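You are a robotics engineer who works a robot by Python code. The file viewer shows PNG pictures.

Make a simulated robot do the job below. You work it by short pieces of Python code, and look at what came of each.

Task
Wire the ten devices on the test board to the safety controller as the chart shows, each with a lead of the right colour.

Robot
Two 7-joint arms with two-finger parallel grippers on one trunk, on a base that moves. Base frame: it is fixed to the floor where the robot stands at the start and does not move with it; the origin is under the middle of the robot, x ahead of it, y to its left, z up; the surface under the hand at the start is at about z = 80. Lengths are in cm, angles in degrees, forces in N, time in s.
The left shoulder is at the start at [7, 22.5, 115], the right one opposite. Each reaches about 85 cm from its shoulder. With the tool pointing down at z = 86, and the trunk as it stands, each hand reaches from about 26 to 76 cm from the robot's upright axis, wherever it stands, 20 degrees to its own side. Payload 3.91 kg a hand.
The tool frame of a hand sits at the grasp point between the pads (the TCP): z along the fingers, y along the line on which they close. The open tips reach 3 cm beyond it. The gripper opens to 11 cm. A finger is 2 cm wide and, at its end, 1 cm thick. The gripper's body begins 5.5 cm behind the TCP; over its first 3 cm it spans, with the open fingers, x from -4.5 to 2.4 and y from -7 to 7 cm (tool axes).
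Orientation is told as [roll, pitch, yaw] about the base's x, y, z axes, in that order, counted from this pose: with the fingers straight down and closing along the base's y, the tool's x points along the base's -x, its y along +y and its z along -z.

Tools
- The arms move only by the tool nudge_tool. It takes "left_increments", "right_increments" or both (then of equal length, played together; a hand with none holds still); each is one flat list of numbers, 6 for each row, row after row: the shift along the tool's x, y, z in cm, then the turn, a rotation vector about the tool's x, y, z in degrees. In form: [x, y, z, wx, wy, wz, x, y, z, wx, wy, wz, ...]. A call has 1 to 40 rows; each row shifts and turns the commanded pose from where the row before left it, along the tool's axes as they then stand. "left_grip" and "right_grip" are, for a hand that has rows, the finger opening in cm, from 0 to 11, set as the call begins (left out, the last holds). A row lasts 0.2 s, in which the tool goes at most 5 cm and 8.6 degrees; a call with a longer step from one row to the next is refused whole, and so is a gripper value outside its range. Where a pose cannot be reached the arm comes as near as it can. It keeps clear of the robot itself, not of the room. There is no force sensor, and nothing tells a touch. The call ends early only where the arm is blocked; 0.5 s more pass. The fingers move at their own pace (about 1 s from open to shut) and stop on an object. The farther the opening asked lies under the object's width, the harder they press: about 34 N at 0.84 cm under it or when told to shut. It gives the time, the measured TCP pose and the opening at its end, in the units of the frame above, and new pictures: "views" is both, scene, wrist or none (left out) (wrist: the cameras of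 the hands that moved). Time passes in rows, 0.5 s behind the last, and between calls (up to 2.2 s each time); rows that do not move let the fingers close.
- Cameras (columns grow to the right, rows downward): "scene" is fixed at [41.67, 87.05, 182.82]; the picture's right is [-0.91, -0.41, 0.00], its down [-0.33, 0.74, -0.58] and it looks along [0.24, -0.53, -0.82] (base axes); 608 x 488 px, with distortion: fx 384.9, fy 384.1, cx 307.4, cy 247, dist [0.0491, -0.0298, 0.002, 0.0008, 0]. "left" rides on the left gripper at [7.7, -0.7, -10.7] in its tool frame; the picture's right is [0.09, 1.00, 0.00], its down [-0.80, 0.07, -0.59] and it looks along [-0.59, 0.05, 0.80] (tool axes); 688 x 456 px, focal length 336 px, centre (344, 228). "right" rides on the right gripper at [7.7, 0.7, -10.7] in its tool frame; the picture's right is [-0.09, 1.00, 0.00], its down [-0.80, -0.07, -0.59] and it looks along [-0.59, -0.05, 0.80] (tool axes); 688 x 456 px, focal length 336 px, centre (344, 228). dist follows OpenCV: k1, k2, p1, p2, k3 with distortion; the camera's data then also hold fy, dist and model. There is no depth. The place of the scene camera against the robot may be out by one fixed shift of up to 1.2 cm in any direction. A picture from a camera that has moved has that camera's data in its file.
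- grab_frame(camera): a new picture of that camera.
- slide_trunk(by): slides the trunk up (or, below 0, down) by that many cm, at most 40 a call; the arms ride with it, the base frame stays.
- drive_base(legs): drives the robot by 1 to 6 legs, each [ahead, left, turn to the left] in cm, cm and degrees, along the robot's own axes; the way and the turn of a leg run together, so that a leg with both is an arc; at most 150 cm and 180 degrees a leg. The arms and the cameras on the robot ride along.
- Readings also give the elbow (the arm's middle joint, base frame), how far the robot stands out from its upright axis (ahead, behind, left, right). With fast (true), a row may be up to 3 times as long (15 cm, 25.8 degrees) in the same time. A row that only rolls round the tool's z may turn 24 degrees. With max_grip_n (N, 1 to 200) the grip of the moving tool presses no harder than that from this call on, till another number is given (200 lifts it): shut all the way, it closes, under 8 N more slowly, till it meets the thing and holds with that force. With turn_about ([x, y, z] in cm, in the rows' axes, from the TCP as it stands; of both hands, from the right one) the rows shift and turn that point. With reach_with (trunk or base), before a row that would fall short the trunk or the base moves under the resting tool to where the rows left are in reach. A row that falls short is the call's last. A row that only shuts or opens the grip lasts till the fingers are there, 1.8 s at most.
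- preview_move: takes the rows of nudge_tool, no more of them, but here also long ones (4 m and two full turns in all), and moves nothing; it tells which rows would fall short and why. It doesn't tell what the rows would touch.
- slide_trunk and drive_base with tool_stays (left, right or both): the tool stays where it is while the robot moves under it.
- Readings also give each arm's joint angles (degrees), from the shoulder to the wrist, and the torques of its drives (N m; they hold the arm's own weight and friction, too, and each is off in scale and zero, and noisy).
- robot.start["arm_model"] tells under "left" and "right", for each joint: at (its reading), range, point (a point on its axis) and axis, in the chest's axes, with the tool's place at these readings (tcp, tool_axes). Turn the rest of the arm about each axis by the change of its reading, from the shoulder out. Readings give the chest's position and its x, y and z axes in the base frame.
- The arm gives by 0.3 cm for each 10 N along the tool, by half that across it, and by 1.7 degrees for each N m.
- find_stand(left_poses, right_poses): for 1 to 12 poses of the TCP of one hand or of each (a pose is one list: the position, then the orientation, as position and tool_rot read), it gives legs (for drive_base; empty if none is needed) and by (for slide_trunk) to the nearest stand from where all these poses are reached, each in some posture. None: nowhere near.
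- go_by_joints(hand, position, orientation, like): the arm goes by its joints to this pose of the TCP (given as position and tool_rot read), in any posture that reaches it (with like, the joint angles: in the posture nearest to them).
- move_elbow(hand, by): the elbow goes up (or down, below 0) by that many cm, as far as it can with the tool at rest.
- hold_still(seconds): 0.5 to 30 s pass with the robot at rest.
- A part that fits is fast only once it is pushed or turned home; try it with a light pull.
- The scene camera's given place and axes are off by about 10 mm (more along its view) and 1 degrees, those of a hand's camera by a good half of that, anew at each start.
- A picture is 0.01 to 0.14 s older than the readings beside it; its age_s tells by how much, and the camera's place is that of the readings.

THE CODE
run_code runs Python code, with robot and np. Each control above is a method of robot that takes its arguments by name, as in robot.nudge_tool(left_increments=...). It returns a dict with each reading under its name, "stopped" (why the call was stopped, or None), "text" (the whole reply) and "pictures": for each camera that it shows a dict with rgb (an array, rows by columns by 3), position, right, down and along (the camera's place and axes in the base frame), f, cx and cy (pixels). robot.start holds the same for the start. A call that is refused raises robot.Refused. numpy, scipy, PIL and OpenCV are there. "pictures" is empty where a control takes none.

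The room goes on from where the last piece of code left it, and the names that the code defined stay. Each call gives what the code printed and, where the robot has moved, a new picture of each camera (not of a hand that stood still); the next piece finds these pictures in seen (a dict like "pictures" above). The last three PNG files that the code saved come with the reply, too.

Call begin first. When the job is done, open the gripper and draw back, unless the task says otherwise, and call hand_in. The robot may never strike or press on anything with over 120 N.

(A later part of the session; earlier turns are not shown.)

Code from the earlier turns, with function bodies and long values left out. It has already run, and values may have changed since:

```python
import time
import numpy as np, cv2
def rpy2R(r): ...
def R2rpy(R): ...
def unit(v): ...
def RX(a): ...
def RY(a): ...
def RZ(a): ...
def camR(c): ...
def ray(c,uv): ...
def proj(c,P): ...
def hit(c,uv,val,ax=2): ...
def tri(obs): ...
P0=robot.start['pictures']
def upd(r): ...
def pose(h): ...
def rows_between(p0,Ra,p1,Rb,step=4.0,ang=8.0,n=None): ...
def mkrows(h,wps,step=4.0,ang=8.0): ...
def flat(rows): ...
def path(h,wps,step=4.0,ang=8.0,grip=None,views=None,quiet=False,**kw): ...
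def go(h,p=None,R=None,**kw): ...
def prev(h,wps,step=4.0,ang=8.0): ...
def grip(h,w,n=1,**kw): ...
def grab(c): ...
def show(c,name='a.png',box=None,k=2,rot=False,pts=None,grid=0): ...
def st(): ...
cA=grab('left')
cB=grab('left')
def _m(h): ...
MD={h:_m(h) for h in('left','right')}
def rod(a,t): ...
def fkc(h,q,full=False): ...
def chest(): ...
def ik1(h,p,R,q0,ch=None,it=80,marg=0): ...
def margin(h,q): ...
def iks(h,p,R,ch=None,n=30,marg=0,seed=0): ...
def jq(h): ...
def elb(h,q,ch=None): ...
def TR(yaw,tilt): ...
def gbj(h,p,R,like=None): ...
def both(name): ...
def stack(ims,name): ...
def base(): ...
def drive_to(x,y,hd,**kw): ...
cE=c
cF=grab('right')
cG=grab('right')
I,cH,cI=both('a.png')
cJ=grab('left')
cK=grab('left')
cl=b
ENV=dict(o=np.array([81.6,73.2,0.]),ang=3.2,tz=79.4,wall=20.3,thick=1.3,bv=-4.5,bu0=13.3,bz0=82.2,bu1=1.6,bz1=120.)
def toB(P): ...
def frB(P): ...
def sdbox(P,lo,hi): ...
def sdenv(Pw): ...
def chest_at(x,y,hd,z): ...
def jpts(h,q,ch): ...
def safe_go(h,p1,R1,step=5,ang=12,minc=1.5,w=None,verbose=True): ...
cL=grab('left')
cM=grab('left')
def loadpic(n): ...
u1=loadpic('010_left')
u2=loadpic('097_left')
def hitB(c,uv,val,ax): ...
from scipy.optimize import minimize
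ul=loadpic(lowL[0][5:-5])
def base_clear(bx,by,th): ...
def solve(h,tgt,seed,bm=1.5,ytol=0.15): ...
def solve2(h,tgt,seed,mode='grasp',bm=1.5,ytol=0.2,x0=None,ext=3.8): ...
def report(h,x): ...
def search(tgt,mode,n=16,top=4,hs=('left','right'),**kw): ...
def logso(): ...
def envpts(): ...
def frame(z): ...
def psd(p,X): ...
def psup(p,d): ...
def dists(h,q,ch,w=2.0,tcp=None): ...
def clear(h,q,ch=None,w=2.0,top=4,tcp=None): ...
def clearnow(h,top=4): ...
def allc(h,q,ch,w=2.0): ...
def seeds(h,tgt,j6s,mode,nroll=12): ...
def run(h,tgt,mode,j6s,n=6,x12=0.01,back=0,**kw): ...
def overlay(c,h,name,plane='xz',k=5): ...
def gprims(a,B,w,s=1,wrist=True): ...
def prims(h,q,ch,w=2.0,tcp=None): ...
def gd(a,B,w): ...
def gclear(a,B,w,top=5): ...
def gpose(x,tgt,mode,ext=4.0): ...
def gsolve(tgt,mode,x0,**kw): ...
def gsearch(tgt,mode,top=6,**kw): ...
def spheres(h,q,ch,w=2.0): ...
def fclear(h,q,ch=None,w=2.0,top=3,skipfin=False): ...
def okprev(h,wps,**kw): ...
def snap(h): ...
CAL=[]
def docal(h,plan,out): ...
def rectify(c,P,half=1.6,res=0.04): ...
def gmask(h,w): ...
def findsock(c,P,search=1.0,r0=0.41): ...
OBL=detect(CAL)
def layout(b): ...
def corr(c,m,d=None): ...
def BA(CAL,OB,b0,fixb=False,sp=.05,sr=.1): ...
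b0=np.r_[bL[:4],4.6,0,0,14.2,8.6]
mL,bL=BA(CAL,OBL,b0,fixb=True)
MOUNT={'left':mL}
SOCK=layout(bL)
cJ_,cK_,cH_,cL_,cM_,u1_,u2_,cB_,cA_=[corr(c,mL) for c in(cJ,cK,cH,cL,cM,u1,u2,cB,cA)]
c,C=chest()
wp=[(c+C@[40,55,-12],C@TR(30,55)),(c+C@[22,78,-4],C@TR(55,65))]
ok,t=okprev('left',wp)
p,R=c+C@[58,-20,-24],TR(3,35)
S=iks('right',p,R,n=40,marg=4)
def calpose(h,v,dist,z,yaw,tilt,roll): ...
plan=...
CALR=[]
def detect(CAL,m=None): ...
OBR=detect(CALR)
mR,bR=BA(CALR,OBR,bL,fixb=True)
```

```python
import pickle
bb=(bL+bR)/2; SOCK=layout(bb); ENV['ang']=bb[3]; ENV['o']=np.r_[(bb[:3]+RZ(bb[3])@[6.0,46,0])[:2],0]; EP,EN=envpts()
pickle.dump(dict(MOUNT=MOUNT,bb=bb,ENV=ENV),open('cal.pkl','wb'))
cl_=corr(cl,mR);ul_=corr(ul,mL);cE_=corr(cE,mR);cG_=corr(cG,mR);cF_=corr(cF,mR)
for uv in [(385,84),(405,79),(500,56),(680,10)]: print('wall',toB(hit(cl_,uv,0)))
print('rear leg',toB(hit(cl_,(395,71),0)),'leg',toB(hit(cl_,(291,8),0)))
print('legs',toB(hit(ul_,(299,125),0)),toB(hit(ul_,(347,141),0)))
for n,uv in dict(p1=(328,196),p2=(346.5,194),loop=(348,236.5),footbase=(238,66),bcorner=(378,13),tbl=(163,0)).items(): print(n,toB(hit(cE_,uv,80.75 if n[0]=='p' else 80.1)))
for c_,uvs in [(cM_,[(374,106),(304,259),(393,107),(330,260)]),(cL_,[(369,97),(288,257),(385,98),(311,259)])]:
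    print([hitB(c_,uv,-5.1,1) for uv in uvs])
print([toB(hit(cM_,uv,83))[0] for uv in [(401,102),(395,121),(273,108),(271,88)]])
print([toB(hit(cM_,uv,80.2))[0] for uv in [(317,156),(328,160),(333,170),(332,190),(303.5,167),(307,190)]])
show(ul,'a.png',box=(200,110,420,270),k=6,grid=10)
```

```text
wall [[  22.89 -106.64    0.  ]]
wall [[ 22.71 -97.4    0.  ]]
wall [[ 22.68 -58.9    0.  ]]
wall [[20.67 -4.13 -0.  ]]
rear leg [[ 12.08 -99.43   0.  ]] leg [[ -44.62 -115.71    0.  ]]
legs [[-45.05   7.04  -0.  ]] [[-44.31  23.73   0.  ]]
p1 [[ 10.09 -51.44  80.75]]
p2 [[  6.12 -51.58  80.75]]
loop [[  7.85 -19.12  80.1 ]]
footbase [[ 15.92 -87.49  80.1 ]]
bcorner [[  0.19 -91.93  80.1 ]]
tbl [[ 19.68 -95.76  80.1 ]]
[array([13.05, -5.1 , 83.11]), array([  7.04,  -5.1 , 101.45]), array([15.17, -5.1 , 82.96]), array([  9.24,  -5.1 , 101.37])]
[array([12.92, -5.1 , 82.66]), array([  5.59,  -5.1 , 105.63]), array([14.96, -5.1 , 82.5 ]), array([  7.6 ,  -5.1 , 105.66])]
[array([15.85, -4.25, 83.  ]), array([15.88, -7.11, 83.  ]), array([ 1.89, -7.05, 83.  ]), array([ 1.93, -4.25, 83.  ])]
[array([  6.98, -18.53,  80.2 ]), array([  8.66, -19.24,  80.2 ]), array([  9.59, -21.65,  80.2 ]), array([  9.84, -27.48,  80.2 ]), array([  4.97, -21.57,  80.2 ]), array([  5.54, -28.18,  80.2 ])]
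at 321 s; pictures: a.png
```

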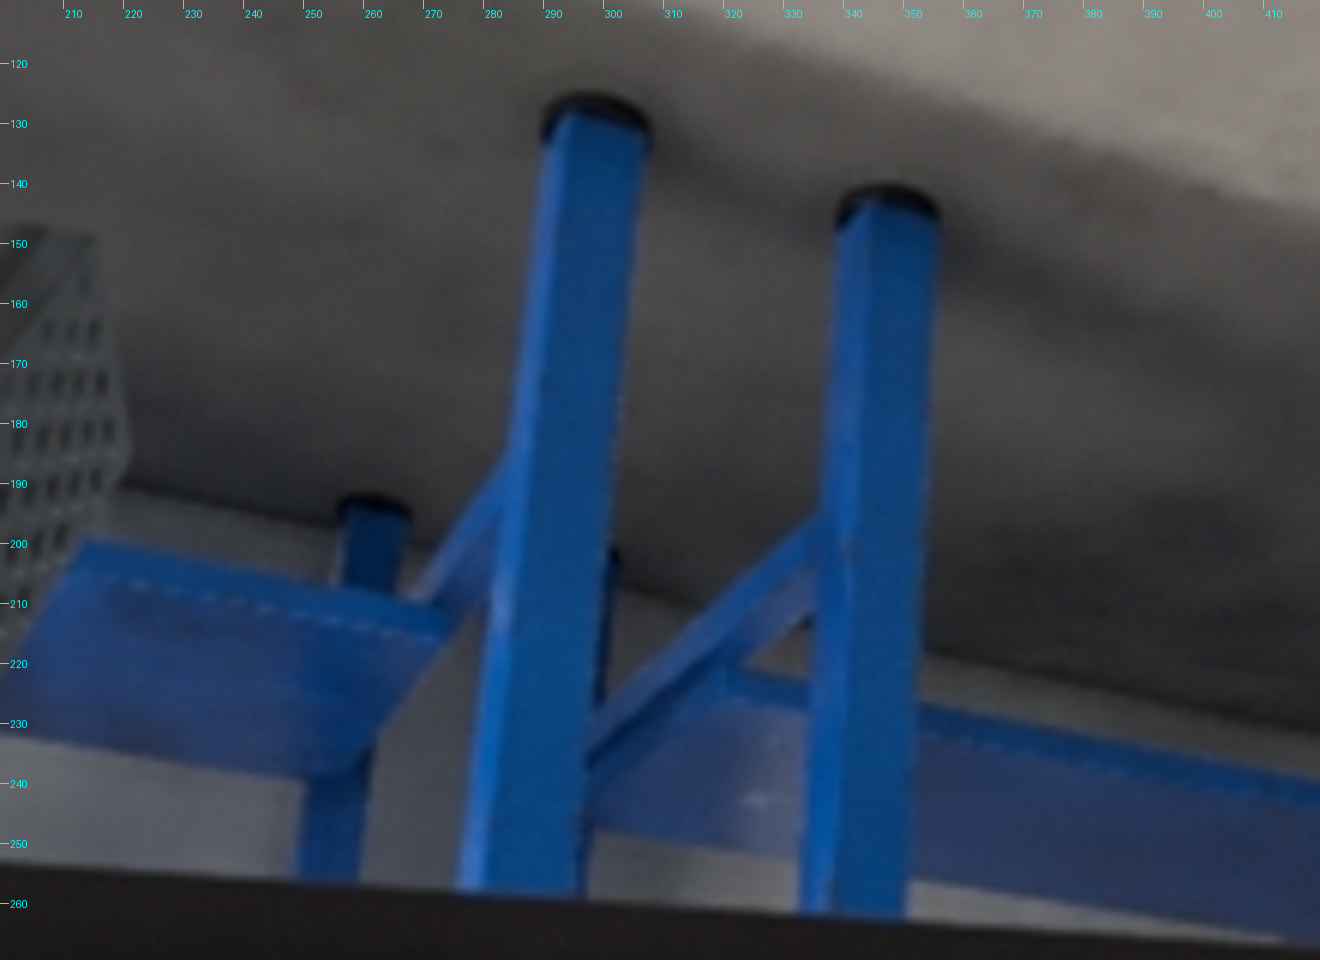

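```python
ENV.update(wall=21.3,bu0=14.0,bz0=83.0,bu1=1.9,bz1=120.6,bv=-5.85,thick=1.3); EP,EN=envpts()
def base_clear(bx,by,th):
    col=np.array([[-6,8,0],[-6,-8,0],[-15.5,8,0],[-15.5,-8,0]])@RZ(th).T+[bx,by,0]
    c1=-50.5-toB(col)[:,0]
    b=toB([bx,by,0])
    return np.r_[c1,sdbox(b,[-46.5,5,-1],[20,10,1])-26.5,sdbox(b,[-46.5,22,-1],[20,27,1])-26.5,(-12-b[0,0])-26.5]
t=time.time()
G0=run('left',[8.9,-19.6,80.05],'grasp',[(16,-4,94),(15.5,-6,96)],n=12,ytol=.15)
F1=run('left',[7.8,-19.8,80.05],'finger',[(16,-4,95),(15.5,-5,97)],n=14)
print(time.time()-t)
```

```text
== left grasp [  8.9  -19.6   80.05]
left [ 32.9  48.4 -20.2 112.   74.2  57.  -82.4  70.5 -73.3  40.1  23.7  -0.2   0. ] z [-0.29 -0.67 -0.69] x [ 0.08  0.7  -0.71] j6 [15.77 -5.98 95.97] [(-0.2, 'j6', 'brace'), (-0.2, 'j6', 'wall'), (-0.1, 'fl', 'brace'), (-0.1, 'fore', 'board')]
left [  33.2   48.4  -18.   112.1   74.4   53.3  -81.9   68.5  -74.9   39.4 -164.8   -0.2    0. ] z [-0.3  -0.67 -0.68] x [-0.2  -0.66  0.73] j6 [15.79 -5.98 95.96] [(-0.2, 'j6', 'brace'), (-0.2, 'j6', 'wall'), (-0.2, 'fl', 'brace'), (-0.1, 'fore', 'board')]
left [ 33.6  48.4 -15.6 112.   74.3  49.1 -80.8  66.1 -77.1  38.5   7.9  -0.2   0. ] z [-0.3  -0.67 -0.68] x [ 0.3   0.62 -0.73] j6 [15.82 -5.97 95.93] [(-0.2, 'j6', 'brace'), (-0.2, 'j6', 'wall'), (-0.2, 'fl', 'brace'), (-0.2, 'j5', 'wall')]
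== left finger [  7.8  -19.8   80.05]
left [  31.2   48.5  -29.7  112.   -63.   118.8    9.    78.3   35.5   55.8 -120.2    0.3    1. ] z [-0.17 -0.86 -0.49] x [-0.54 -0.33  0.77] j6 [16.69 -4.15 94.1 ] [(0.3, 'fore', 'board'), (0.3, 'fl', 'brace'), (0.3, 'body', 'wall'), (0.3, 'j6', 'wall')]
left [  32.9   48.4  -19.9  117.2   90.8   50.7 -144.    67.2   31.2   59.5 -127.7    0.3    1. ] z [-0.2  -0.88 -0.44] x [-0.58 -0.26  0.77] j6 [17.08 -3.78 93.35] [(0.3, 'j6', 'wall'), (0.3, 'body', 'wall'), (0.3, 'fl', 'brace'), (0.3, 'j5', 'brace')]
left [ 33.4  48.4 -17.1 112.   55.3  49.2 -47.1  69.1 -78.1  17.9   8.9   0.2  -1. ] z [-0.08 -0.73 -0.68] x [ 0.31  0.63 -0.71] j6 [15.47 -6.47 96.94] [(0.2, 'j6', 'wall'), (0.2, 'j6', 'brace'), (0.2, 'fore', 'board'), (0.5, 'j5', 'wall')]
72.86630058288574
at 321 s; pictures: none, as the robot has not moved
```

```python
t=time.time()
P1=run('left',[7.8,-19.8,80.05],'plug',[(15.5,-4,100),(15.5,-2,97)],n=14,back=3.8)
P2=run('right',[7.8,-19.8,80.05],'plug',[(15.5,-4,100),(15.5,-2,97)],n=8,back=3.8)
print(time.time()-t)
```

```text
== left plug [  7.8  -19.8   80.05]
left [  33.2   48.4  -18.3  112.5   70.2   55.5  -69.    72.   -81.    29.3 -115.7    0.3   -0.3] z [-0.23 -0.63 -0.74] x [ 0.55 -0.71  0.43] j6 [15.25 -5.74 99.92] [(0.3, 'j6', 'wall'), (0.3, 'cam', 'wall'), (0.3, 'j6', 'brace'), (0.3, 'fl', 'brace')]
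left [ 33.   48.4 -19.6 112.   72.5  57.5 -72.5  72.7 -81.   34.2  33.2   0.2   0.4] z [-0.27 -0.65 -0.71] x [-0.07  0.75 -0.65] j6 [15.33 -5.71 99.72] [(0.2, 'camb', 'brace'), (0.2, 'j6', 'wall'), (0.2, 'fl', 'brace'), (0.3, 'j6', 'brace')]
left [ 33.1  48.4 -19.1 112.   72.5  56.7 -72.5  72.3 -81.   34.7  30.3   0.2   0.4] z [-0.28 -0.65 -0.7 ] x [-0.02  0.74 -0.68] j6 [15.34 -5.73 99.57] [(0.2, 'j6', 'brace'), (0.2, 'camb', 'brace'), (0.2, 'fl', 'brace'), (0.2, 'j6', 'wall')]
== right plug [  7.8  -19.8   80.05]
right [ 29.8 125.6  19.4 112.   80.9  48.3 144.   14.9  -6.   62.3  25.9   0.3  -0.5] z [-0.21 -0.68 -0.7 ] x [ 0.65 -0.64  0.42] j6 [15.57 -5.42 98.86] [(0.3, 'fl', 'brace'), (0.3, 'j5', 'brace'), (0.3, 'cam', 'wall'), (0.5, 'j6', 'wall')]
right [ 29.9 125.6  19.1 112.   80.9  47.9 144.   14.8  -6.1  62.4  25.8   0.3  -0.5] z [-0.21 -0.68 -0.7 ] x [ 0.65 -0.64  0.42] j6 [15.57 -5.42 98.87] [(0.3, 'fl', 'brace'), (0.3, 'cam', 'wall'), (0.3, 'j5', 'brace'), (0.5, 'j6', 'wall')]
right [  28.6  125.4   26.8  112.    60.2   61.4   -9.8    5.    17.7  -71.  -169.     0.2   -0.3] z [-0.21 -0.63 -0.75] x [ 0.63 -0.67  0.38] j6 [ 15.05  -5.96 100.07] [(0.2, 'j5', 'brace'), (0.2, 'fl', 'brace'), (0.3, 'j6', 'brace'), (0.6, 'l5', 'brace')]
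91.21655702590942
at 321 s; pictures: none, as the robot has not moved
```

```python
c,C=chest()
for p,R in [(c+C@[48,-14,-28],C@TR(150,40)),(c+C@[45,-28,-30],C@TR(120,45)),(c+C@[42,-30,-28],C@TR(110,50))]:
    S=iks('right',p,R,n=30,marg=3); print(p,[np.round(q) for q in S[:3]])
s4=grab('scene'); print(c)
pts=[c+C@[x,y,z] for x,y,z in [(10,12,-20),(10,12,-25),(10,12,-30),(10,12,0)]]
show(s4,'a.png',box=(400,200,608,488),k=4,pts=proj(s4,pts),grid=10)
```

```text
[55.75 33.59 97.82] [array([ 110.,   17., -144.,   73.,  -49.,   71.,   -2.]), array([ 100.,   18., -127.,   62.,  -81.,   62.,  -26.])]
[53.5  19.45 95.84] [array([ 109.,   49., -141.,   81.,  -53.,   63.,    4.]), array([-61., 137.,  18.,  86., -21.,  67.,  25.]), array([-62., 136.,  21.,  85., -27.,  67.,  21.])]
[50.62 17.29 97.85] [array([-53., 124.,  16.,  93., -26.,  66.,  26.]), array([-56., 122.,  22.,  92., -36.,  65.,  20.]), array([ 114.,   63., -141.,   89.,  -54.,   61.,    9.])]
[  7.12  45.04 125.89]
at 321 s; pictures: a.png
```

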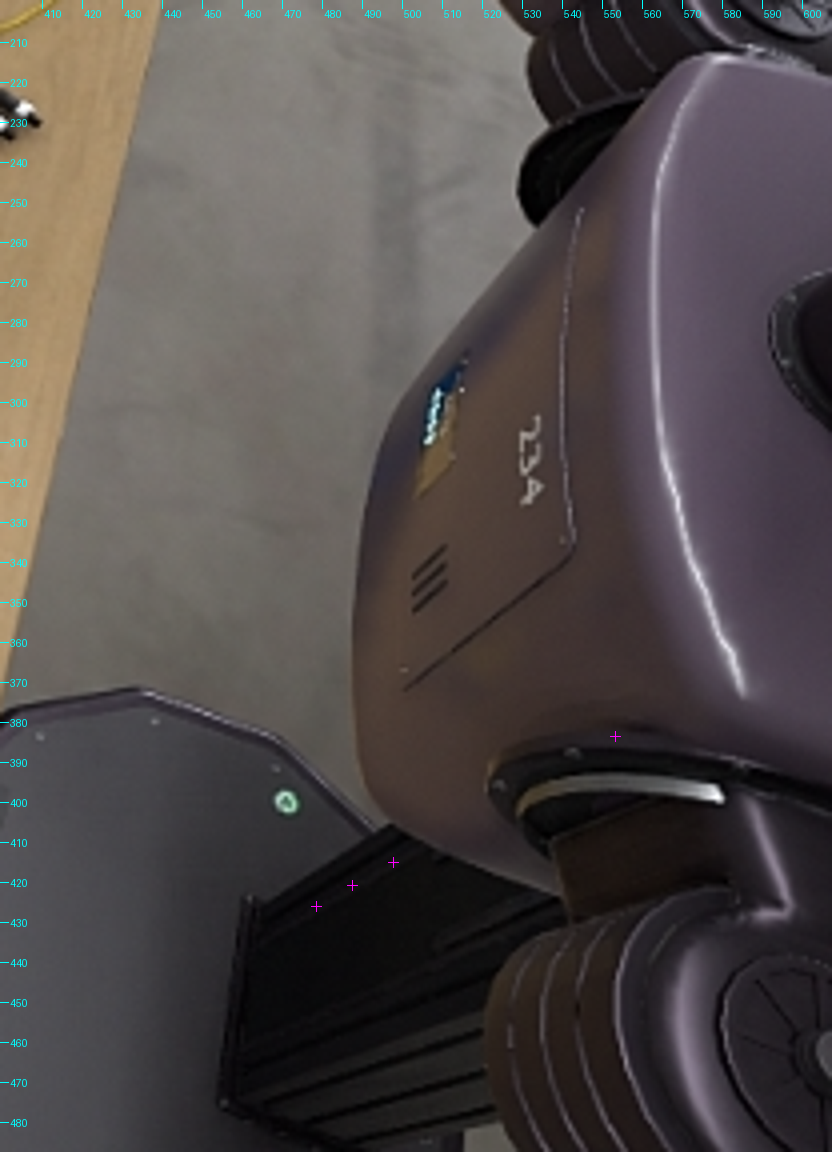

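```python
path('right',[([58,26,104],TR(3,35))])
drive_to(-40,45,3)
c,C=chest()
for rel,yw,ti in [([8,62,-36],-95,32),([10,58,-40],-100,35),([20,55,-38],-115,35)]:
    p,R=c+C@rel,C@TR(yw,ti)
    S=iks('left',p,R,n=30,marg=3); print(p,[np.round(q) for q in S[:3]])
    if S: break
gbj('left',p,R,like=min(S,key=lambda q:np.abs(q-jq('left')).sum()))
cT=corr(snap('left'),mL); show(cT,'a.png',box=(0,0,688,300),k=2,grid=20)
```

```text
right at [ 58.01  26.08 104.05] [-0.1, -35.4, 2.9] err [0.01 0.08 0.05] 0.4 w 11.01
base [-40.05  45.22   3.4 ]
[-35.63 107.32  90.48] [array([-35., 111., -76.,  75.,  41.,  62.,  26.]), array([134.,  69., 108.,  72.,  55.,  58.,  36.]), array([ 32., 107., -94.,  71., -57.,  58., -42.])]
left gbj [-35.46 107.31  90.43] [0.0, -31.9, -91.7] [ 28.6 108.  -93.4  73.3 -52.2  58.3 -38.7] elbow [-39.48, 96.57, 133.32]
at 329 s; pictures: scene, right, left, a.png
```

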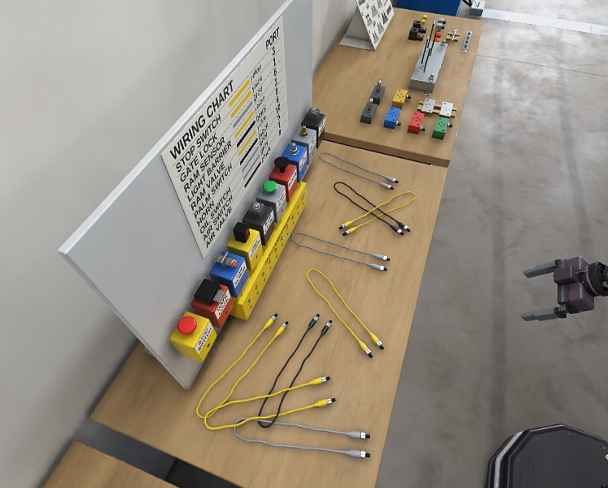

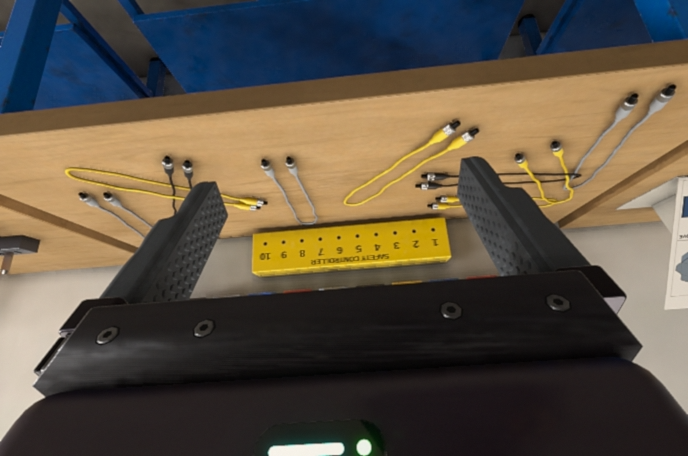

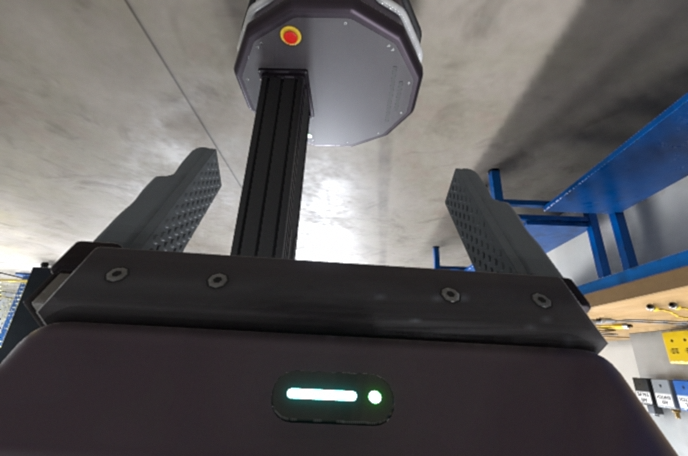

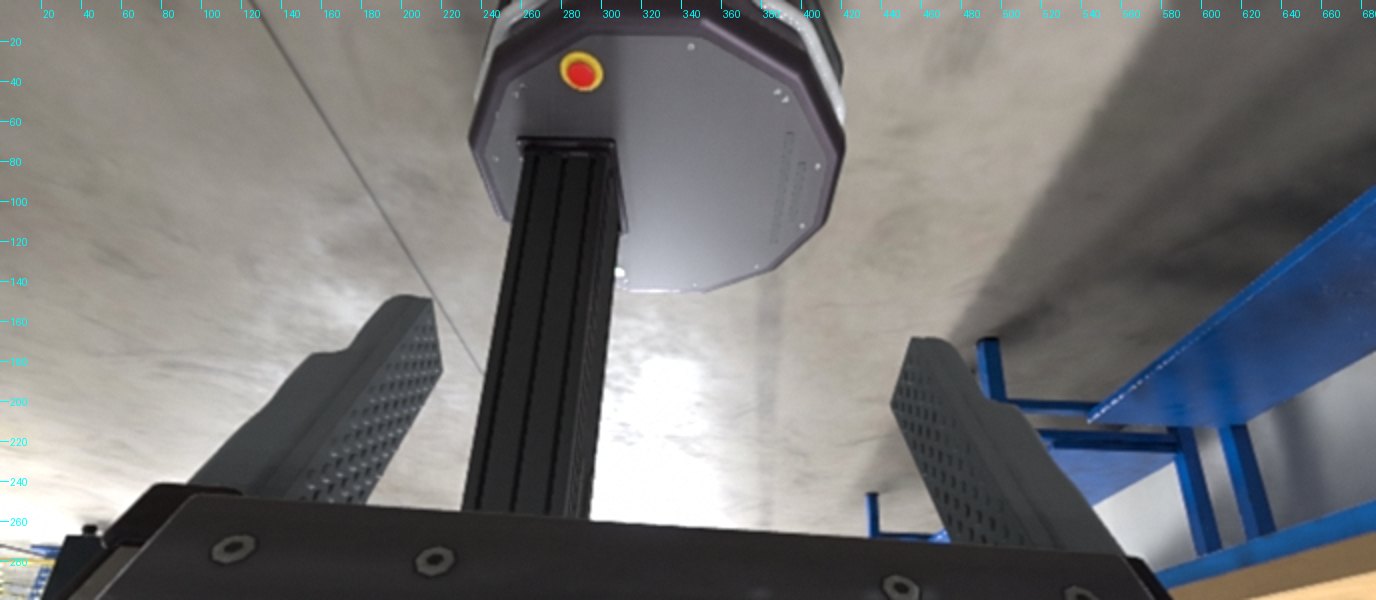

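```python
def hitR(c,uv,val,ax):
    b=base();o,d=ray(c,uv);o=(o-[b[0],b[1],0])@RZ(b[2]);d=d@RZ(b[2]);return o+d*(val-o[ax])/d[ax]
print('col',hitR(cT,(294,258),-8,1),hitR(cT,(283,257),8,1),hitR(cT,(231,254),8,1),hitR(cT,(308,135),-8,1))
p,R=c+C@[10,62,-24],C@TR(-95,48)
ok,t=okprev('left',[(p,R)]);print(t)
go('left',p,R)
cT2=corr(snap('left'),mL); show(cT2,'a.png',box=(150,50,480,280),k=4,grid=10)
```

```text
col [-6.09 -8.   72.33] [-5.4   8.   76.82] [-16.32   8.    76.64] [-5.85 -8.   34.26]
every row is in reach
left at [-33.68 107.62 102.65] [-0.4, -48.2, -91.6] err [-0.06  0.17  0.17] 0.3 w 11.0
at 331 s; pictures: scene, left, a.png
```

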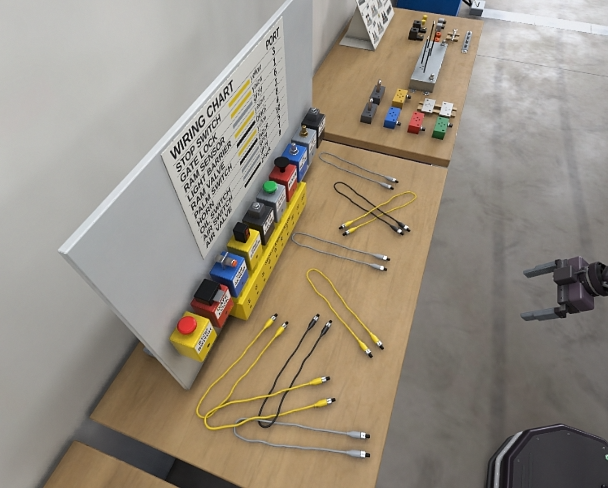

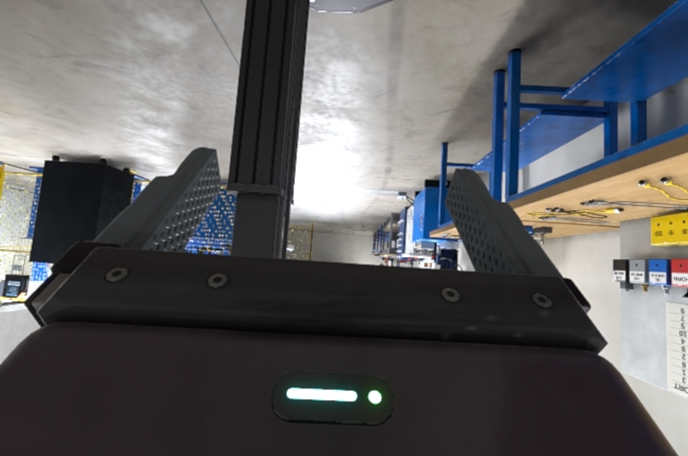

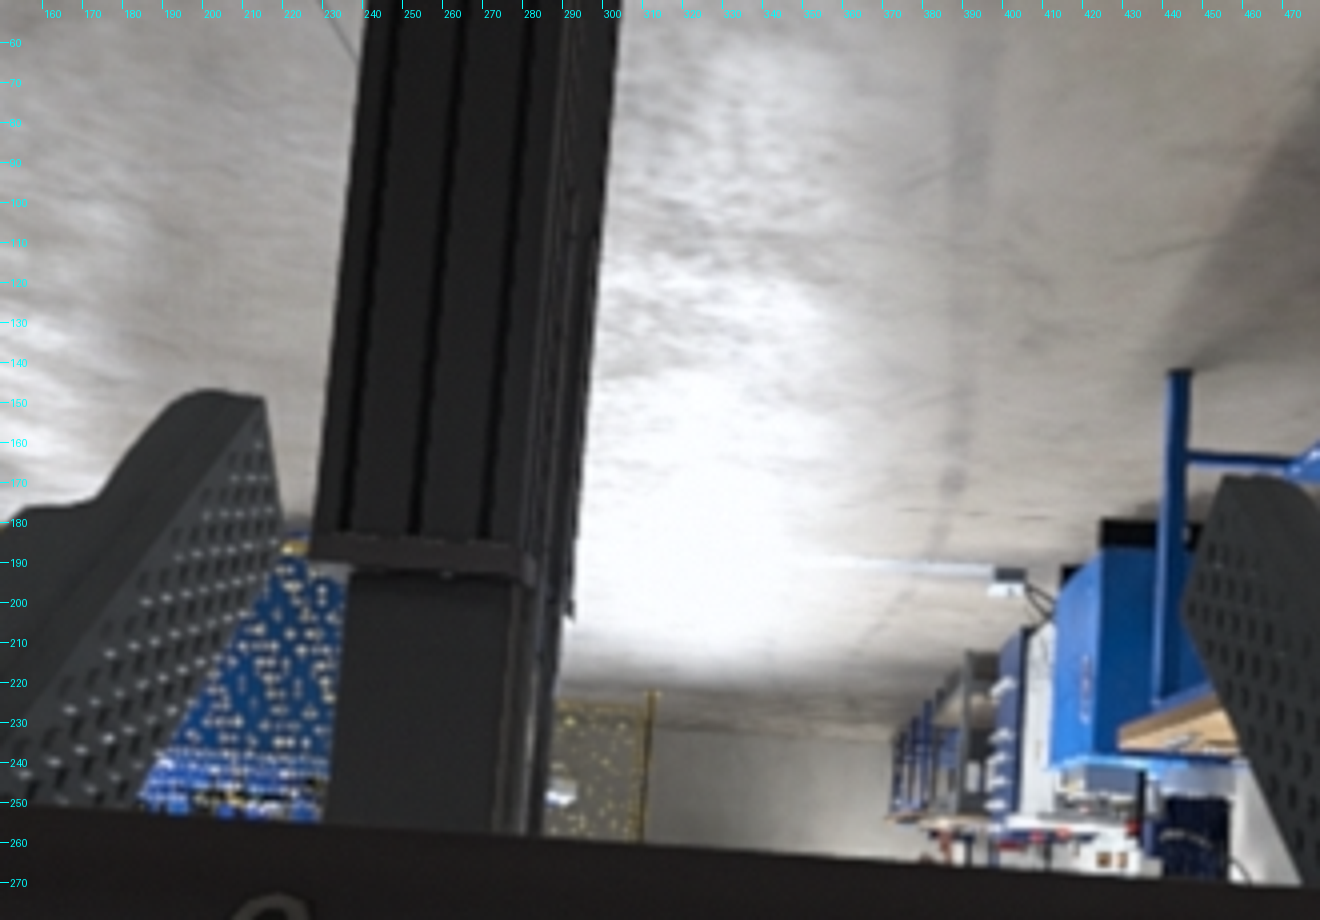

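```python
print(hitR(cT2,(280,180),8,1),hitR(cT2,(229,178),8,1),hitR(cT2,(294,180),-8,1),hitR(cT2,(284,257),-7,1))
p,R=c+C@[10,62,-16],C@TR(-95,62)
ok,t=okprev('left',[(p,R)]);print(t)
if not ok: p,R=c+C@[10,58,-14],C@TR(-95,52)
go('left',p,R)
cT3=corr(snap('left'),mL); show(cT3,'a.png',box=(150,50,480,280),k=4,grid=10);print(chest()[0])
```

```text
[-5.8   8.   89.01] [-16.53   8.    89.24] [-6.19 -8.   85.17] [ -6.83  -7.   104.87]
every row is in reach
left at [-33.8  107.32 110.28] [-0.1, -62.0, -91.4] err [-0.19 -0.14 -0.2 ] 0.2 w 11.0
[-39.99  45.04 126.5 ]
at 332 s; pictures: scene, left, a.png
```

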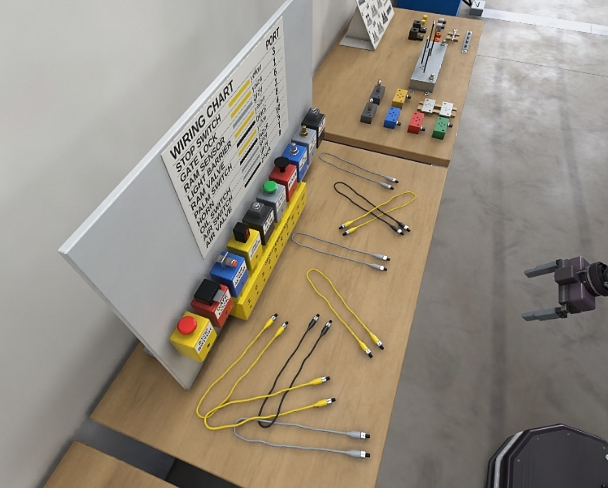

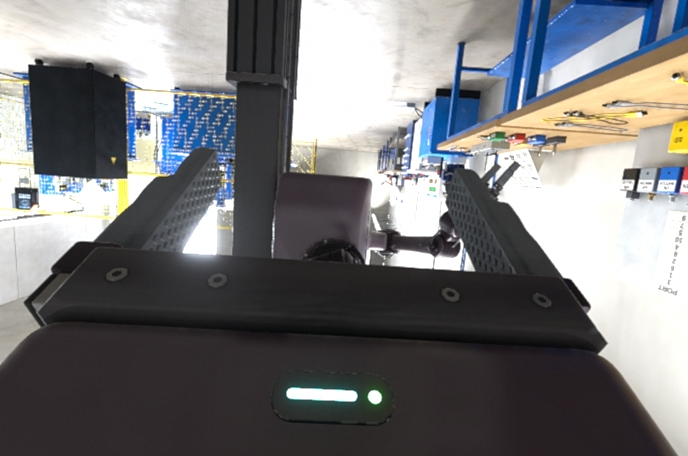

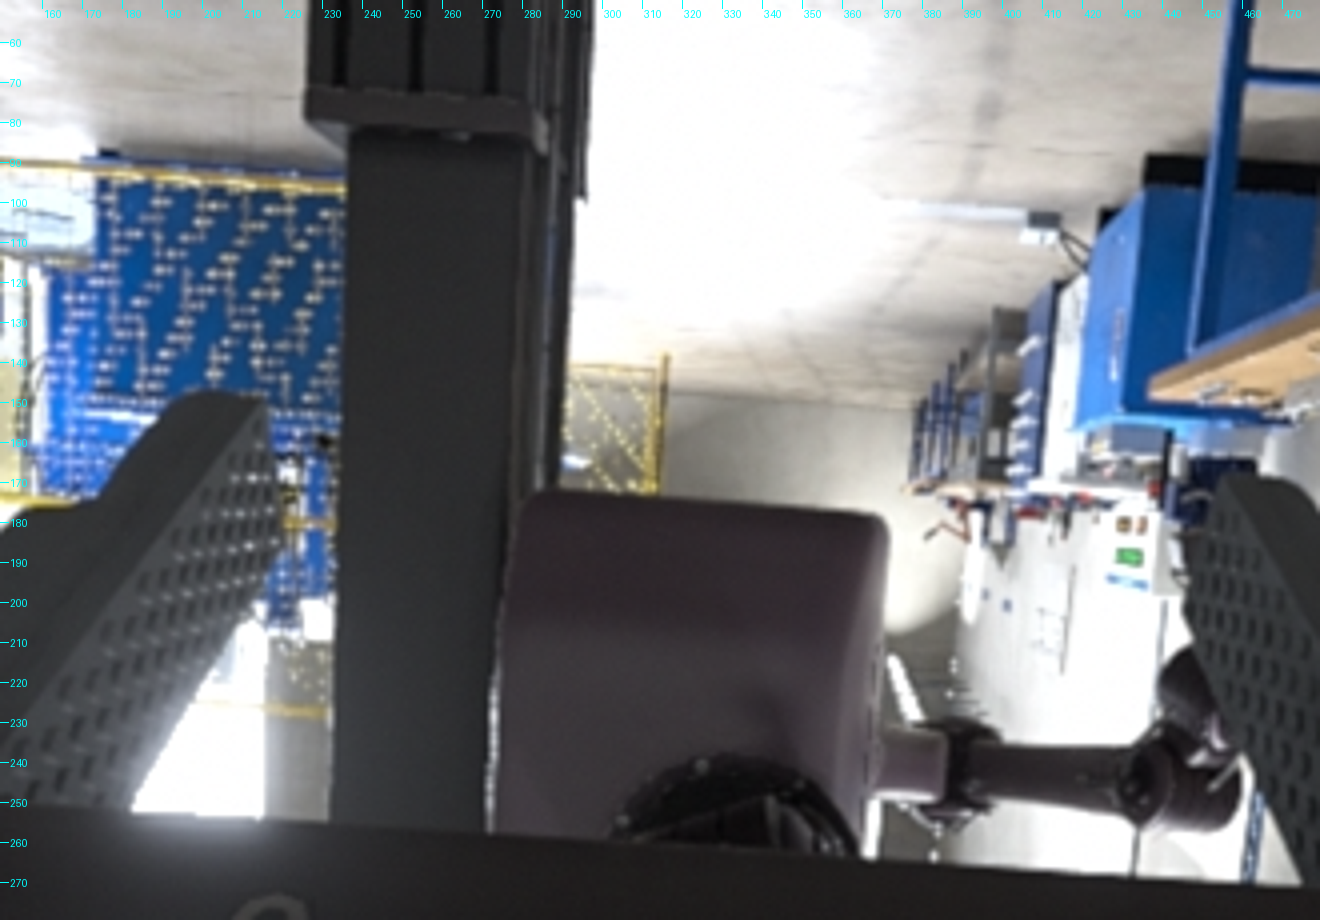

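```python
print(hitR(cT3,(325,175),10,1),hitR(cT3,(370,185),10,1),chest()[0])
def base_clear(bx,by,th):
    col=np.array([[-5.8,7.8,0],[-5.8,-7.8,0],[-16.4,8,0],[-16.4,-8,0]])@RZ(th).T+[bx,by,0]
    c1=-50.5-toB(col)[:,0]
    b=toB([bx,by,0])
    return np.r_[c1,sdbox(b,[-46.5,5,-1],[20,10,1])-26.5,sdbox(b,[-46.5,22,-1],[20,27,1])-26.5,(-12-b[0,0])-26.5]
ZMIN=102.
def solve2(h,tgt,seed,mode='grasp',bm=1.2,ytol=0.2,x0=None,ext=3.8,fixbase=False,jm=2.5):
    m=MD[h]
    sc_=np.r_[1,1,2,1,[2]*7,1,.05]
    cache={}
    def ev(x):
        k=x.tobytes()
        if k not in cache:
            x=x*sc_; ch=chest_at(*x[:4]); w=abs(x[12])*11 if mode=='finger' else 1.6
            d,a,B=allc(h,x[4:11],ch,w)
            if mode=='grasp':
                K=a+3*B[:,2]-np.tanh(B[2,0]*8)*B[:,0]*0.9; ex=[(ytol-B[2,1])*20,(ytol+B[2,1])*20]
            elif mode=='finger':
                K=a+3*B[:,2]-np.tanh(B[2,0]*8)*B[:,0]*0.9+B[:,1]*x[12]*6.2; ex=[(0.0-B[2,1]*x[12])*20]
            else:
                dd=B[:,2]*np.cos(x[12]*1.5)+B[:,0]*np.sin(x[12]*1.5); K=a+2.3*B[:,2]+dd*(ext+.7); ex=[(-0.6-dd[2])*20]
            cache[k]=(np.r_[d-x[11],base_clear(*x[:3])-(-9 if fixbase else bm),ex],toB(K)[0]-tgt)
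        return cache[k]
    bd=[(0,45),(30,140),(-90,90),(ZMIN,144)]+[(a+jm,b-jm) for a,b in m['rng']]+[(-10,10),(-1,1)]
    if fixbase: bd[:3]=[(v-1e-3,v+1e-3) for v in x0[:3]]
    r=minimize(lambda x:-x[11],x0/sc_,method='SLSQP',bounds=[(a/s,b/s) for (a,b),s in zip(bd,sc_)],constraints=[dict(type='ineq',fun=lambda x:ev(x)[0]),dict(type='eq',fun=lambda x:ev(x)[1])],options=dict(maxiter=100,eps=1e-4))
    a,b=ev(r.x); return r.x*sc_,min(a.min(),0),np.linalg.norm(b)
def rerun(L,tgt,mode,n=8,**kw):
    out=[]
    for h,x0 in L[:n]:
        x,v,e=solve2(h,np.array(tgt),0,mode,x0=x0.copy(),**kw)
        if v>-.2 and e<.3: out.append((h,x))
    out.sort(key=lambda t:-t[1][11]); print('==',mode,tgt)
    for h,x in out[:5]: report(h,x)
    return out
G0b=rerun(G0,[8.9,-19.6,80.05],'grasp',n=10,ytol=.15); F1b=rerun(F1,[7.8,-19.8,80.05],'finger',n=10)
```

```text
[  4.22  10.   108.59] [ 13.04  10.   109.83] [-39.99  45.04 126.5 ]
== grasp [8.9, -19.6, 80.05]
left [  32.5   48.4  -21.9  104.5   83.3   61.7  -82.2   75.3  -80.2   41.7 -159.5   -0.2    0. ] z [-0.29 -0.66 -0.69] x [-0.2  -0.67  0.72] j6 [15.71 -6.12 96.12] [(-0.2, 'j6', 'brace'), (-0.2, 'fore', 'brace'), (-0.2, 'j6', 'wall'), (-0.1, 'fl', 'brace')]
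left [ 32.6  48.4 -21.1 106.4  82.2  60.3 -84.2  74.6 -77.4  41.9  21.3  -0.2   0. ] z [-0.29 -0.66 -0.69] x [ 0.18  0.67 -0.72] j6 [15.71 -6.11 96.11] [(-0.2, 'j6', 'brace'), (-0.2, 'j6', 'wall'), (-0.1, 'fore', 'brace'), (-0.1, 'fl', 'brace')]
left [ 32.8  48.4 -18.4 107.4  76.7  54.4 -76.5  69.6 -81.5  38.1  23.3  -0.2   0. ] z [-0.29 -0.67 -0.69] x [ 0.08  0.7  -0.71] j6 [15.78 -5.98 95.96] [(-0.2, 'j6', 'brace'), (-0.2, 'j6', 'wall'), (-0.1, 'fl', 'brace'), (-0.1, 'fore', 'board')]
left [ 31.7  48.5 -26.3 109.9 -62.3 125.2  11.2  78.   22.6  67.5 -97.6  -0.2   0. ] z [-0.37 -0.73 -0.57] x [-0.09 -0.58  0.81] j6 [17.58 -4.54 93.56] [(-0.2, 'j5', 'brace'), (-0.2, 'fl', 'brace'), (-0.2, 'j6', 'wall'), (-0.2, 'fore', 'board')]
left [ 31.9  48.5 -25.6 109.5 -61.8 126.   11.6  78.3  22.   68.   72.3  -0.3   0. ] z [-0.38 -0.73 -0.57] x [ 0.25  0.51 -0.82] j6 [17.59 -4.56 93.58] [(-0.3, 'j5', 'brace'), (-0.3, 'cam', 'foot'), (-0.3, 'j6', 'wall'), (-0.3, 'fl', 'brace')]
== finger [7.8, -19.8, 80.05]
left [  33.2   48.4  -17.6  103.8  -55.2  134.5   13.4   83.2   30.9   53.7 -110.2    0.4    1. ] z [-0.13 -0.83 -0.54] x [-0.5  -0.41  0.76] j6 [16.18 -4.76 95.11] [(0.4, 'fl', 'brace'), (0.4, 'body', 'wall'), (0.4, 'j6', 'wall'), (0.4, 'j5', 'brace')]
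left [  36.    48.4    0.6  111.6   97.8   23.4 -144.5   64.3   30.4   56.8 -116.1    0.4    1. ] z [-0.15 -0.85 -0.51] x [-0.56 -0.35  0.75] j6 [16.39 -4.57 94.73] [(0.4, 'fl', 'brace'), (0.4, 'j6', 'wall'), (0.4, 'j5', 'brace'), (0.4, 'fore', 'board')]
left [ 33.4  48.4 -16.1 111.2  55.6  47.  -44.7  68.1 -80.1  15.9   8.2   0.2  -1. ] z [-0.07 -0.73 -0.68] x [ 0.31  0.63 -0.71] j6 [15.47 -6.41 96.97] [(0.2, 'j6', 'brace'), (0.2, 'j6', 'wall'), (0.2, 'fore', 'board'), (0.4, 'j5', 'wall')]
left [ 33.4  48.4 -16.  111.1  56.5  47.2 -46.1  68.2 -79.9  20.1  -4.    0.2  -1. ] z [-0.1  -0.76 -0.64] x [ 0.5   0.51 -0.69] j6 [15.47 -6.44 96.99] [(0.2, 'j6', 'brace'), (0.2, 'j6', 'wall'), (0.2, 'fore', 'board'), (0.4, 'j5', 'wall')]
left [ 30.8  48.6 -31.7 111.9 -63.2 109.3  18.2  79.6  17.6  58.9  51.9   0.   -1. ] z [-0.16 -0.87 -0.46] x [ 0.46  0.35 -0.82] j6 [16.75 -3.46 93.26] [(0.0, 'fl', 'brace'), (0.0, 'body', 'wall'), (0.0, 'cam', 'wall'), (0.0, 'j5', 'brace')]
at 332 s; pictures: none, as the robot has not moved
```

```python
def solve3(h,tgt,x0,bm=1.2,ytol=0.05,fixbase=False,jm=2.5,it=100):
    m=MD[h];sc_=np.r_[1,1,2,1,[2]*7,1,.5];cache={}
    def ev(x):
        k=x.tobytes()
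        if k not in cache:
            x=x*sc_; ch=chest_at(*x[:4]); w=x[12]
            d,a,B=allc(h,x[4:11],ch,w)
            K=a+3*B[:,2]-np.sign(B[2,0])*B[:,0]*0.9-np.sign(B[0,1])*B[:,1]*w/2
            cache[k]=(np.r_[d-x[11],base_clear(*x[:3])-(-9 if fixbase else bm),(ytol-B[2,1])*20,(ytol+B[2,1])*20],toB(K)[0]-tgt)
        return cache[k]
    bd=[(0,45),(30,140),(-90,90),(ZMIN,144)]+[(a+jm,b-jm) for a,b in m['rng']]+[(-10,10),(2,11)]
    if fixbase: bd[:3]=[(v-1e-3,v+1e-3) for v in x0[:3]]
    r=minimize(lambda x:-x[11],x0/sc_,method='SLSQP',bounds=[(a/s,b/s) for (a,b),s in zip(bd,sc_)],constraints=[dict(type='ineq',fun=lambda x:ev(x)[0]),dict(type='eq',fun=lambda x:ev(x)[1])],options=dict(maxiter=it,eps=1e-4))
    a,b=ev(r.x); return r.x*sc_,min(a.min(),0),np.linalg.norm(b)
def report(h,x,w=2.):
    ch=chest_at(*x[:4]);P,A,a,B=jpts(h,x[4:11],ch)
    print(h,np.round(x,2),'z',B[:,2],'x',B[:,0],'j6',toB(P[5])[0],'ax',A[5],clear(h,x[4:11],ch,w=w,top=7))
SW=[]
for h,x0 in G0b[:7]+F1b[2:5]+P2[:3]:
    for flip in (0,1):
        x0=x0.copy();x0[12]=10
        if flip: x0[10]=np.clip(x0[10]-180*np.sign(x0[10]),-169,169)
        x,v,e=solve3(h,np.array([7.8,-19.5,80.05]),x0)
        if v>-.2 and e<.3: SW.append((h,x))
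SW.sort(key=lambda t:-t[1][11])
for h,x in SW[:8]: report(h,x,x[12])
```

```text
left [ 34.47  48.39  -9.58 103.69 -61.81 144.5   21.68  78.71  24.85  55.14 -91.42   0.25  10.41] z [-0.14 -0.78 -0.61] x [-0.17 -0.59  0.79] j6 [16.44 -4.63 94.71] ax [ 0.15  0.6  -0.79] [(0.3, 'fl', 'brace'), (0.3, 'j5', 'brace'), (0.3, 'j6', 'wall'), (0.3, 'body', 'wall'), (0.3, 'fore', 'board'), (0.5, 'fin2', 'wall'), (0.9, 'l5', 'brace')]
left [ 34.4   48.39 -10.02 103.49 -61.18 143.95  21.2   79.09  24.8   55.17 -91.4    0.25  10.41] z [-0.14 -0.78 -0.61] x [-0.17 -0.59  0.79] j6 [16.44 -4.63 94.7 ] ax [ 0.15  0.6  -0.79] [(0.2, 'fl', 'brace'), (0.2, 'j5', 'brace'), (0.3, 'j6', 'wall'), (0.3, 'body', 'wall'), (0.3, 'fore', 'board'), (0.5, 'fin2', 'wall'), (0.9, 'l5', 'brace')]
right [  30.48  125.64   14.3   102.     95.29   38.22  133.92   25.1    -6.42   55.06 -106.62    0.25   10.97] z [-0.09 -0.74 -0.67] x [ 0.15  0.65 -0.74] j6 [15.73 -5.33 95.85] ax [ 0.42  0.58 -0.7 ] [(0.2, 'fl', 'brace'), (0.2, 'j6', 'wall'), (0.2, 'fin2', 'wall'), (0.2, 'j6', 'brace'), (0.2, 'j5', 'brace'), (0.4, 'l5', 'brace'), (0.6, 'body', 'wall')]
right [  30.56  125.64   13.77  102.59   94.06   37.98  134.98   24.05   -7.07   55.23 -106.76    0.24   10.98] z [-0.09 -0.74 -0.67] x [ 0.15  0.65 -0.74] j6 [15.72 -5.33 95.85] ax [ 0.43  0.58 -0.7 ] [(0.2, 'j6', 'brace'), (0.2, 'j5', 'brace'), (0.2, 'fl', 'brace'), (0.2, 'j6', 'wall'), (0.2, 'fin2', 'wall'), (0.4, 'l5', 'brace'), (0.6, 'body', 'wall')]
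left [ 33.2   48.4  -17.51 109.73  58.47  50.23 -48.1   70.03 -81.5   16.26  19.25   0.16  11.  ] z [-0.09 -0.68 -0.72] x [ 0.16  0.71 -0.69] j6 [15.46 -6.56 97.09] ax [-0.87  0.4  -0.27] [(0.2, 'j6', 'brace'), (0.2, 'j6', 'wall'), (0.2, 'fore', 'board'), (0.3, 'j5', 'wall'), (0.3, 'fin2', 'wall'), (0.3, 'cam', 'brace'), (0.7, 'body', 'wall')]
left [  33.12   48.41  -18.03  110.15   58.07   51.15  -48.73   70.31  -80.55   16.91 -160.75    0.16   11.  ] z [-0.09 -0.68 -0.72] x [-0.16 -0.71  0.69] j6 [15.46 -6.56 97.08] ax [-0.87  0.4  -0.27] [(0.2, 'j6', 'brace'), (0.2, 'j6', 'wall'), (0.2, 'fore', 'board'), (0.3, 'fin2', 'wall'), (0.4, 'j5', 'wall'), (0.7, 'body', 'wall'), (0.9, 'fl', 'brace')]
left [ 33.11  48.41 -18.08 110.21  58.05  51.26 -48.88  70.34 -80.39  17.03  19.24   0.16  11.  ] z [-0.09 -0.68 -0.72] x [ 0.16  0.71 -0.69] j6 [15.46 -6.56 97.08] ax [-0.87  0.4  -0.27] [(0.2, 'j6', 'brace'), (0.2, 'j6', 'wall'), (0.2, 'fore', 'board'), (0.3, 'fin2', 'wall'), (0.3, 'cam', 'brace'), (0.4, 'j5', 'wall'), (0.7, 'body', 'wall')]
left [  32.58   48.43  -21.32  110.47   54.38   55.66  -45.75   72.06  -79.84   17.34 -158.14    0.15   11.  ] z [-0.08 -0.68 -0.73] x [-0.12 -0.72  0.68] j6 [15.47 -6.52 97.06] ax [-0.87  0.4  -0.27] [(0.1, 'j6', 'brace'), (0.1, 'j6', 'wall'), (0.2, 'fore', 'board'), (0.3, 'fin2', 'wall'), (0.4, 'j5', 'wall'), (0.7, 'body', 'wall'), (0.8, 'fl', 'brace')]
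at 332 s; pictures: none, as the robot has not moved
```

```python
c,C=chest()
path('left',[(c+C@[25,58,-30],C@TR(-45,35)),(c+C@[38,50,-45],C@TR(0,30))])
cU=corr(snap('left'),mL); show(cU,'a.png',box=(0,0,688,300),k=2,grid=20)
path('left',[(c+C@[45,15,-48],C@TR(25,30))])
cV=corr(snap('left'),mL); show(cV,'b.png',box=(0,0,688,300),k=2,grid=20)
```

```text
left at [-4.82 96.9  81.48] [-0.2, -29.9, 3.4] err [ 0.18 -0.19  0.1 ] 0.1 w 11.0
left at [ 4.1  62.73 78.54] [-0.2, -29.8, 28.5] err [0.1  0.19 0.13] 0.2 w 11.0
at 339 s; pictures: scene, left, a.png, b.png
```

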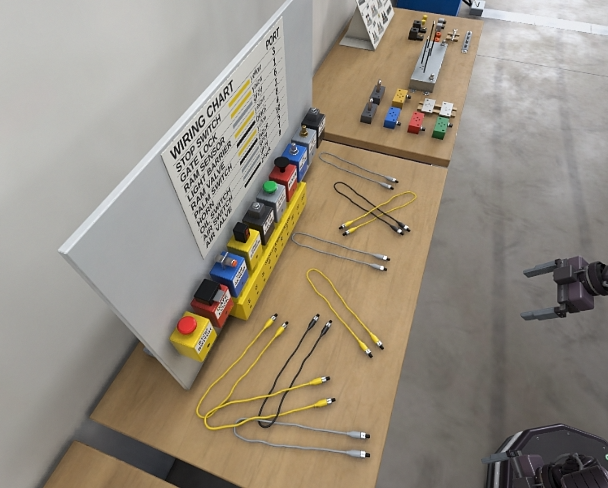

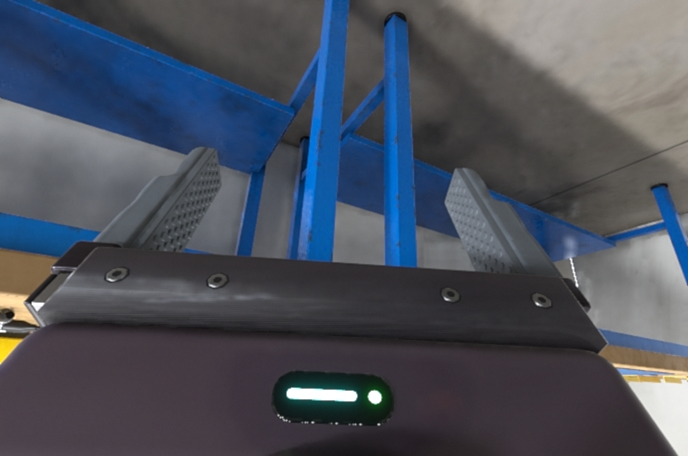

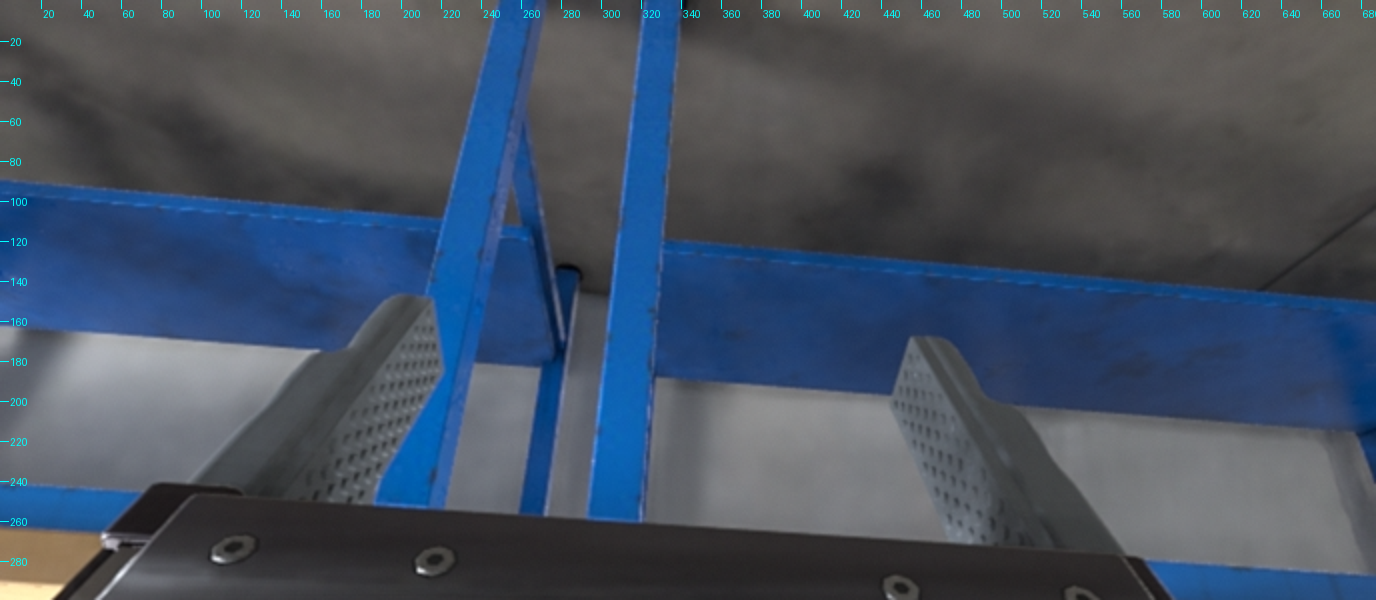

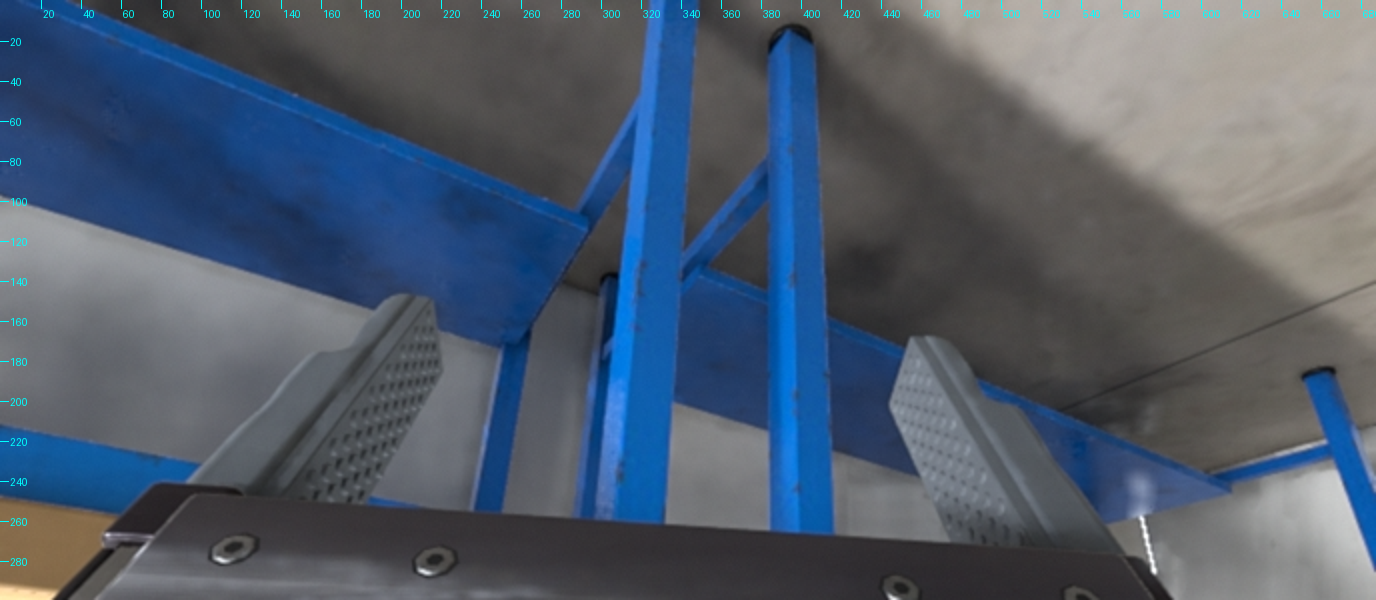

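```python
def vedge(o1,o2):
    (a,d),(b,e)=ray(*o1),ray(*o2);t=np.linalg.solve(np.c_[d[:2],-e[:2]],(b-a)[:2]);return toB(a+d*t[0])[0]
print('leg inner front',vedge((cU,(220.5,110)),(cV,(321,110))),'outer front',vedge((cU,(243,110)),(cV,(342,110))))
print('wall',toB(hit(cU,(297,146),0)),toB(hit(cV,(290,143),0)))
print('shelf',toB(tri([(cU,(265,118)),(cV,(293,114))])[0]))
P0L=corr(P0['left'],mL);P0R=corr(P0['right'],mR)
print('front edge',[toB(hit(P0L,uv,80))[0] for uv in[(20,29),(300,36),(608,49)]],[toB(hit(P0R,uv,80))[0] for uv in[(110,68),(400,14)]])
show(P0['left'],'a.png',box=(280,15,640,70),k=4,grid=10)
```

```text
leg inner front [-44.49   5.77  41.87] outer front [-44.49  10.    41.39]
wall [[21.16 12.97  0.  ]] [[20.47 19.97  0.  ]]
shelf [[-19.34   8.04  21.39]]
front edge [array([-50.  , -58.22,  80.  ]), array([-50.34, -24.66,  80.  ]), array([-50.14,  13.26,  80.  ])] [array([ -49.67, -105.47,   80.  ]), array([-49.85, -61.15,  80.  ])]
at 339 s; pictures: a.png
```

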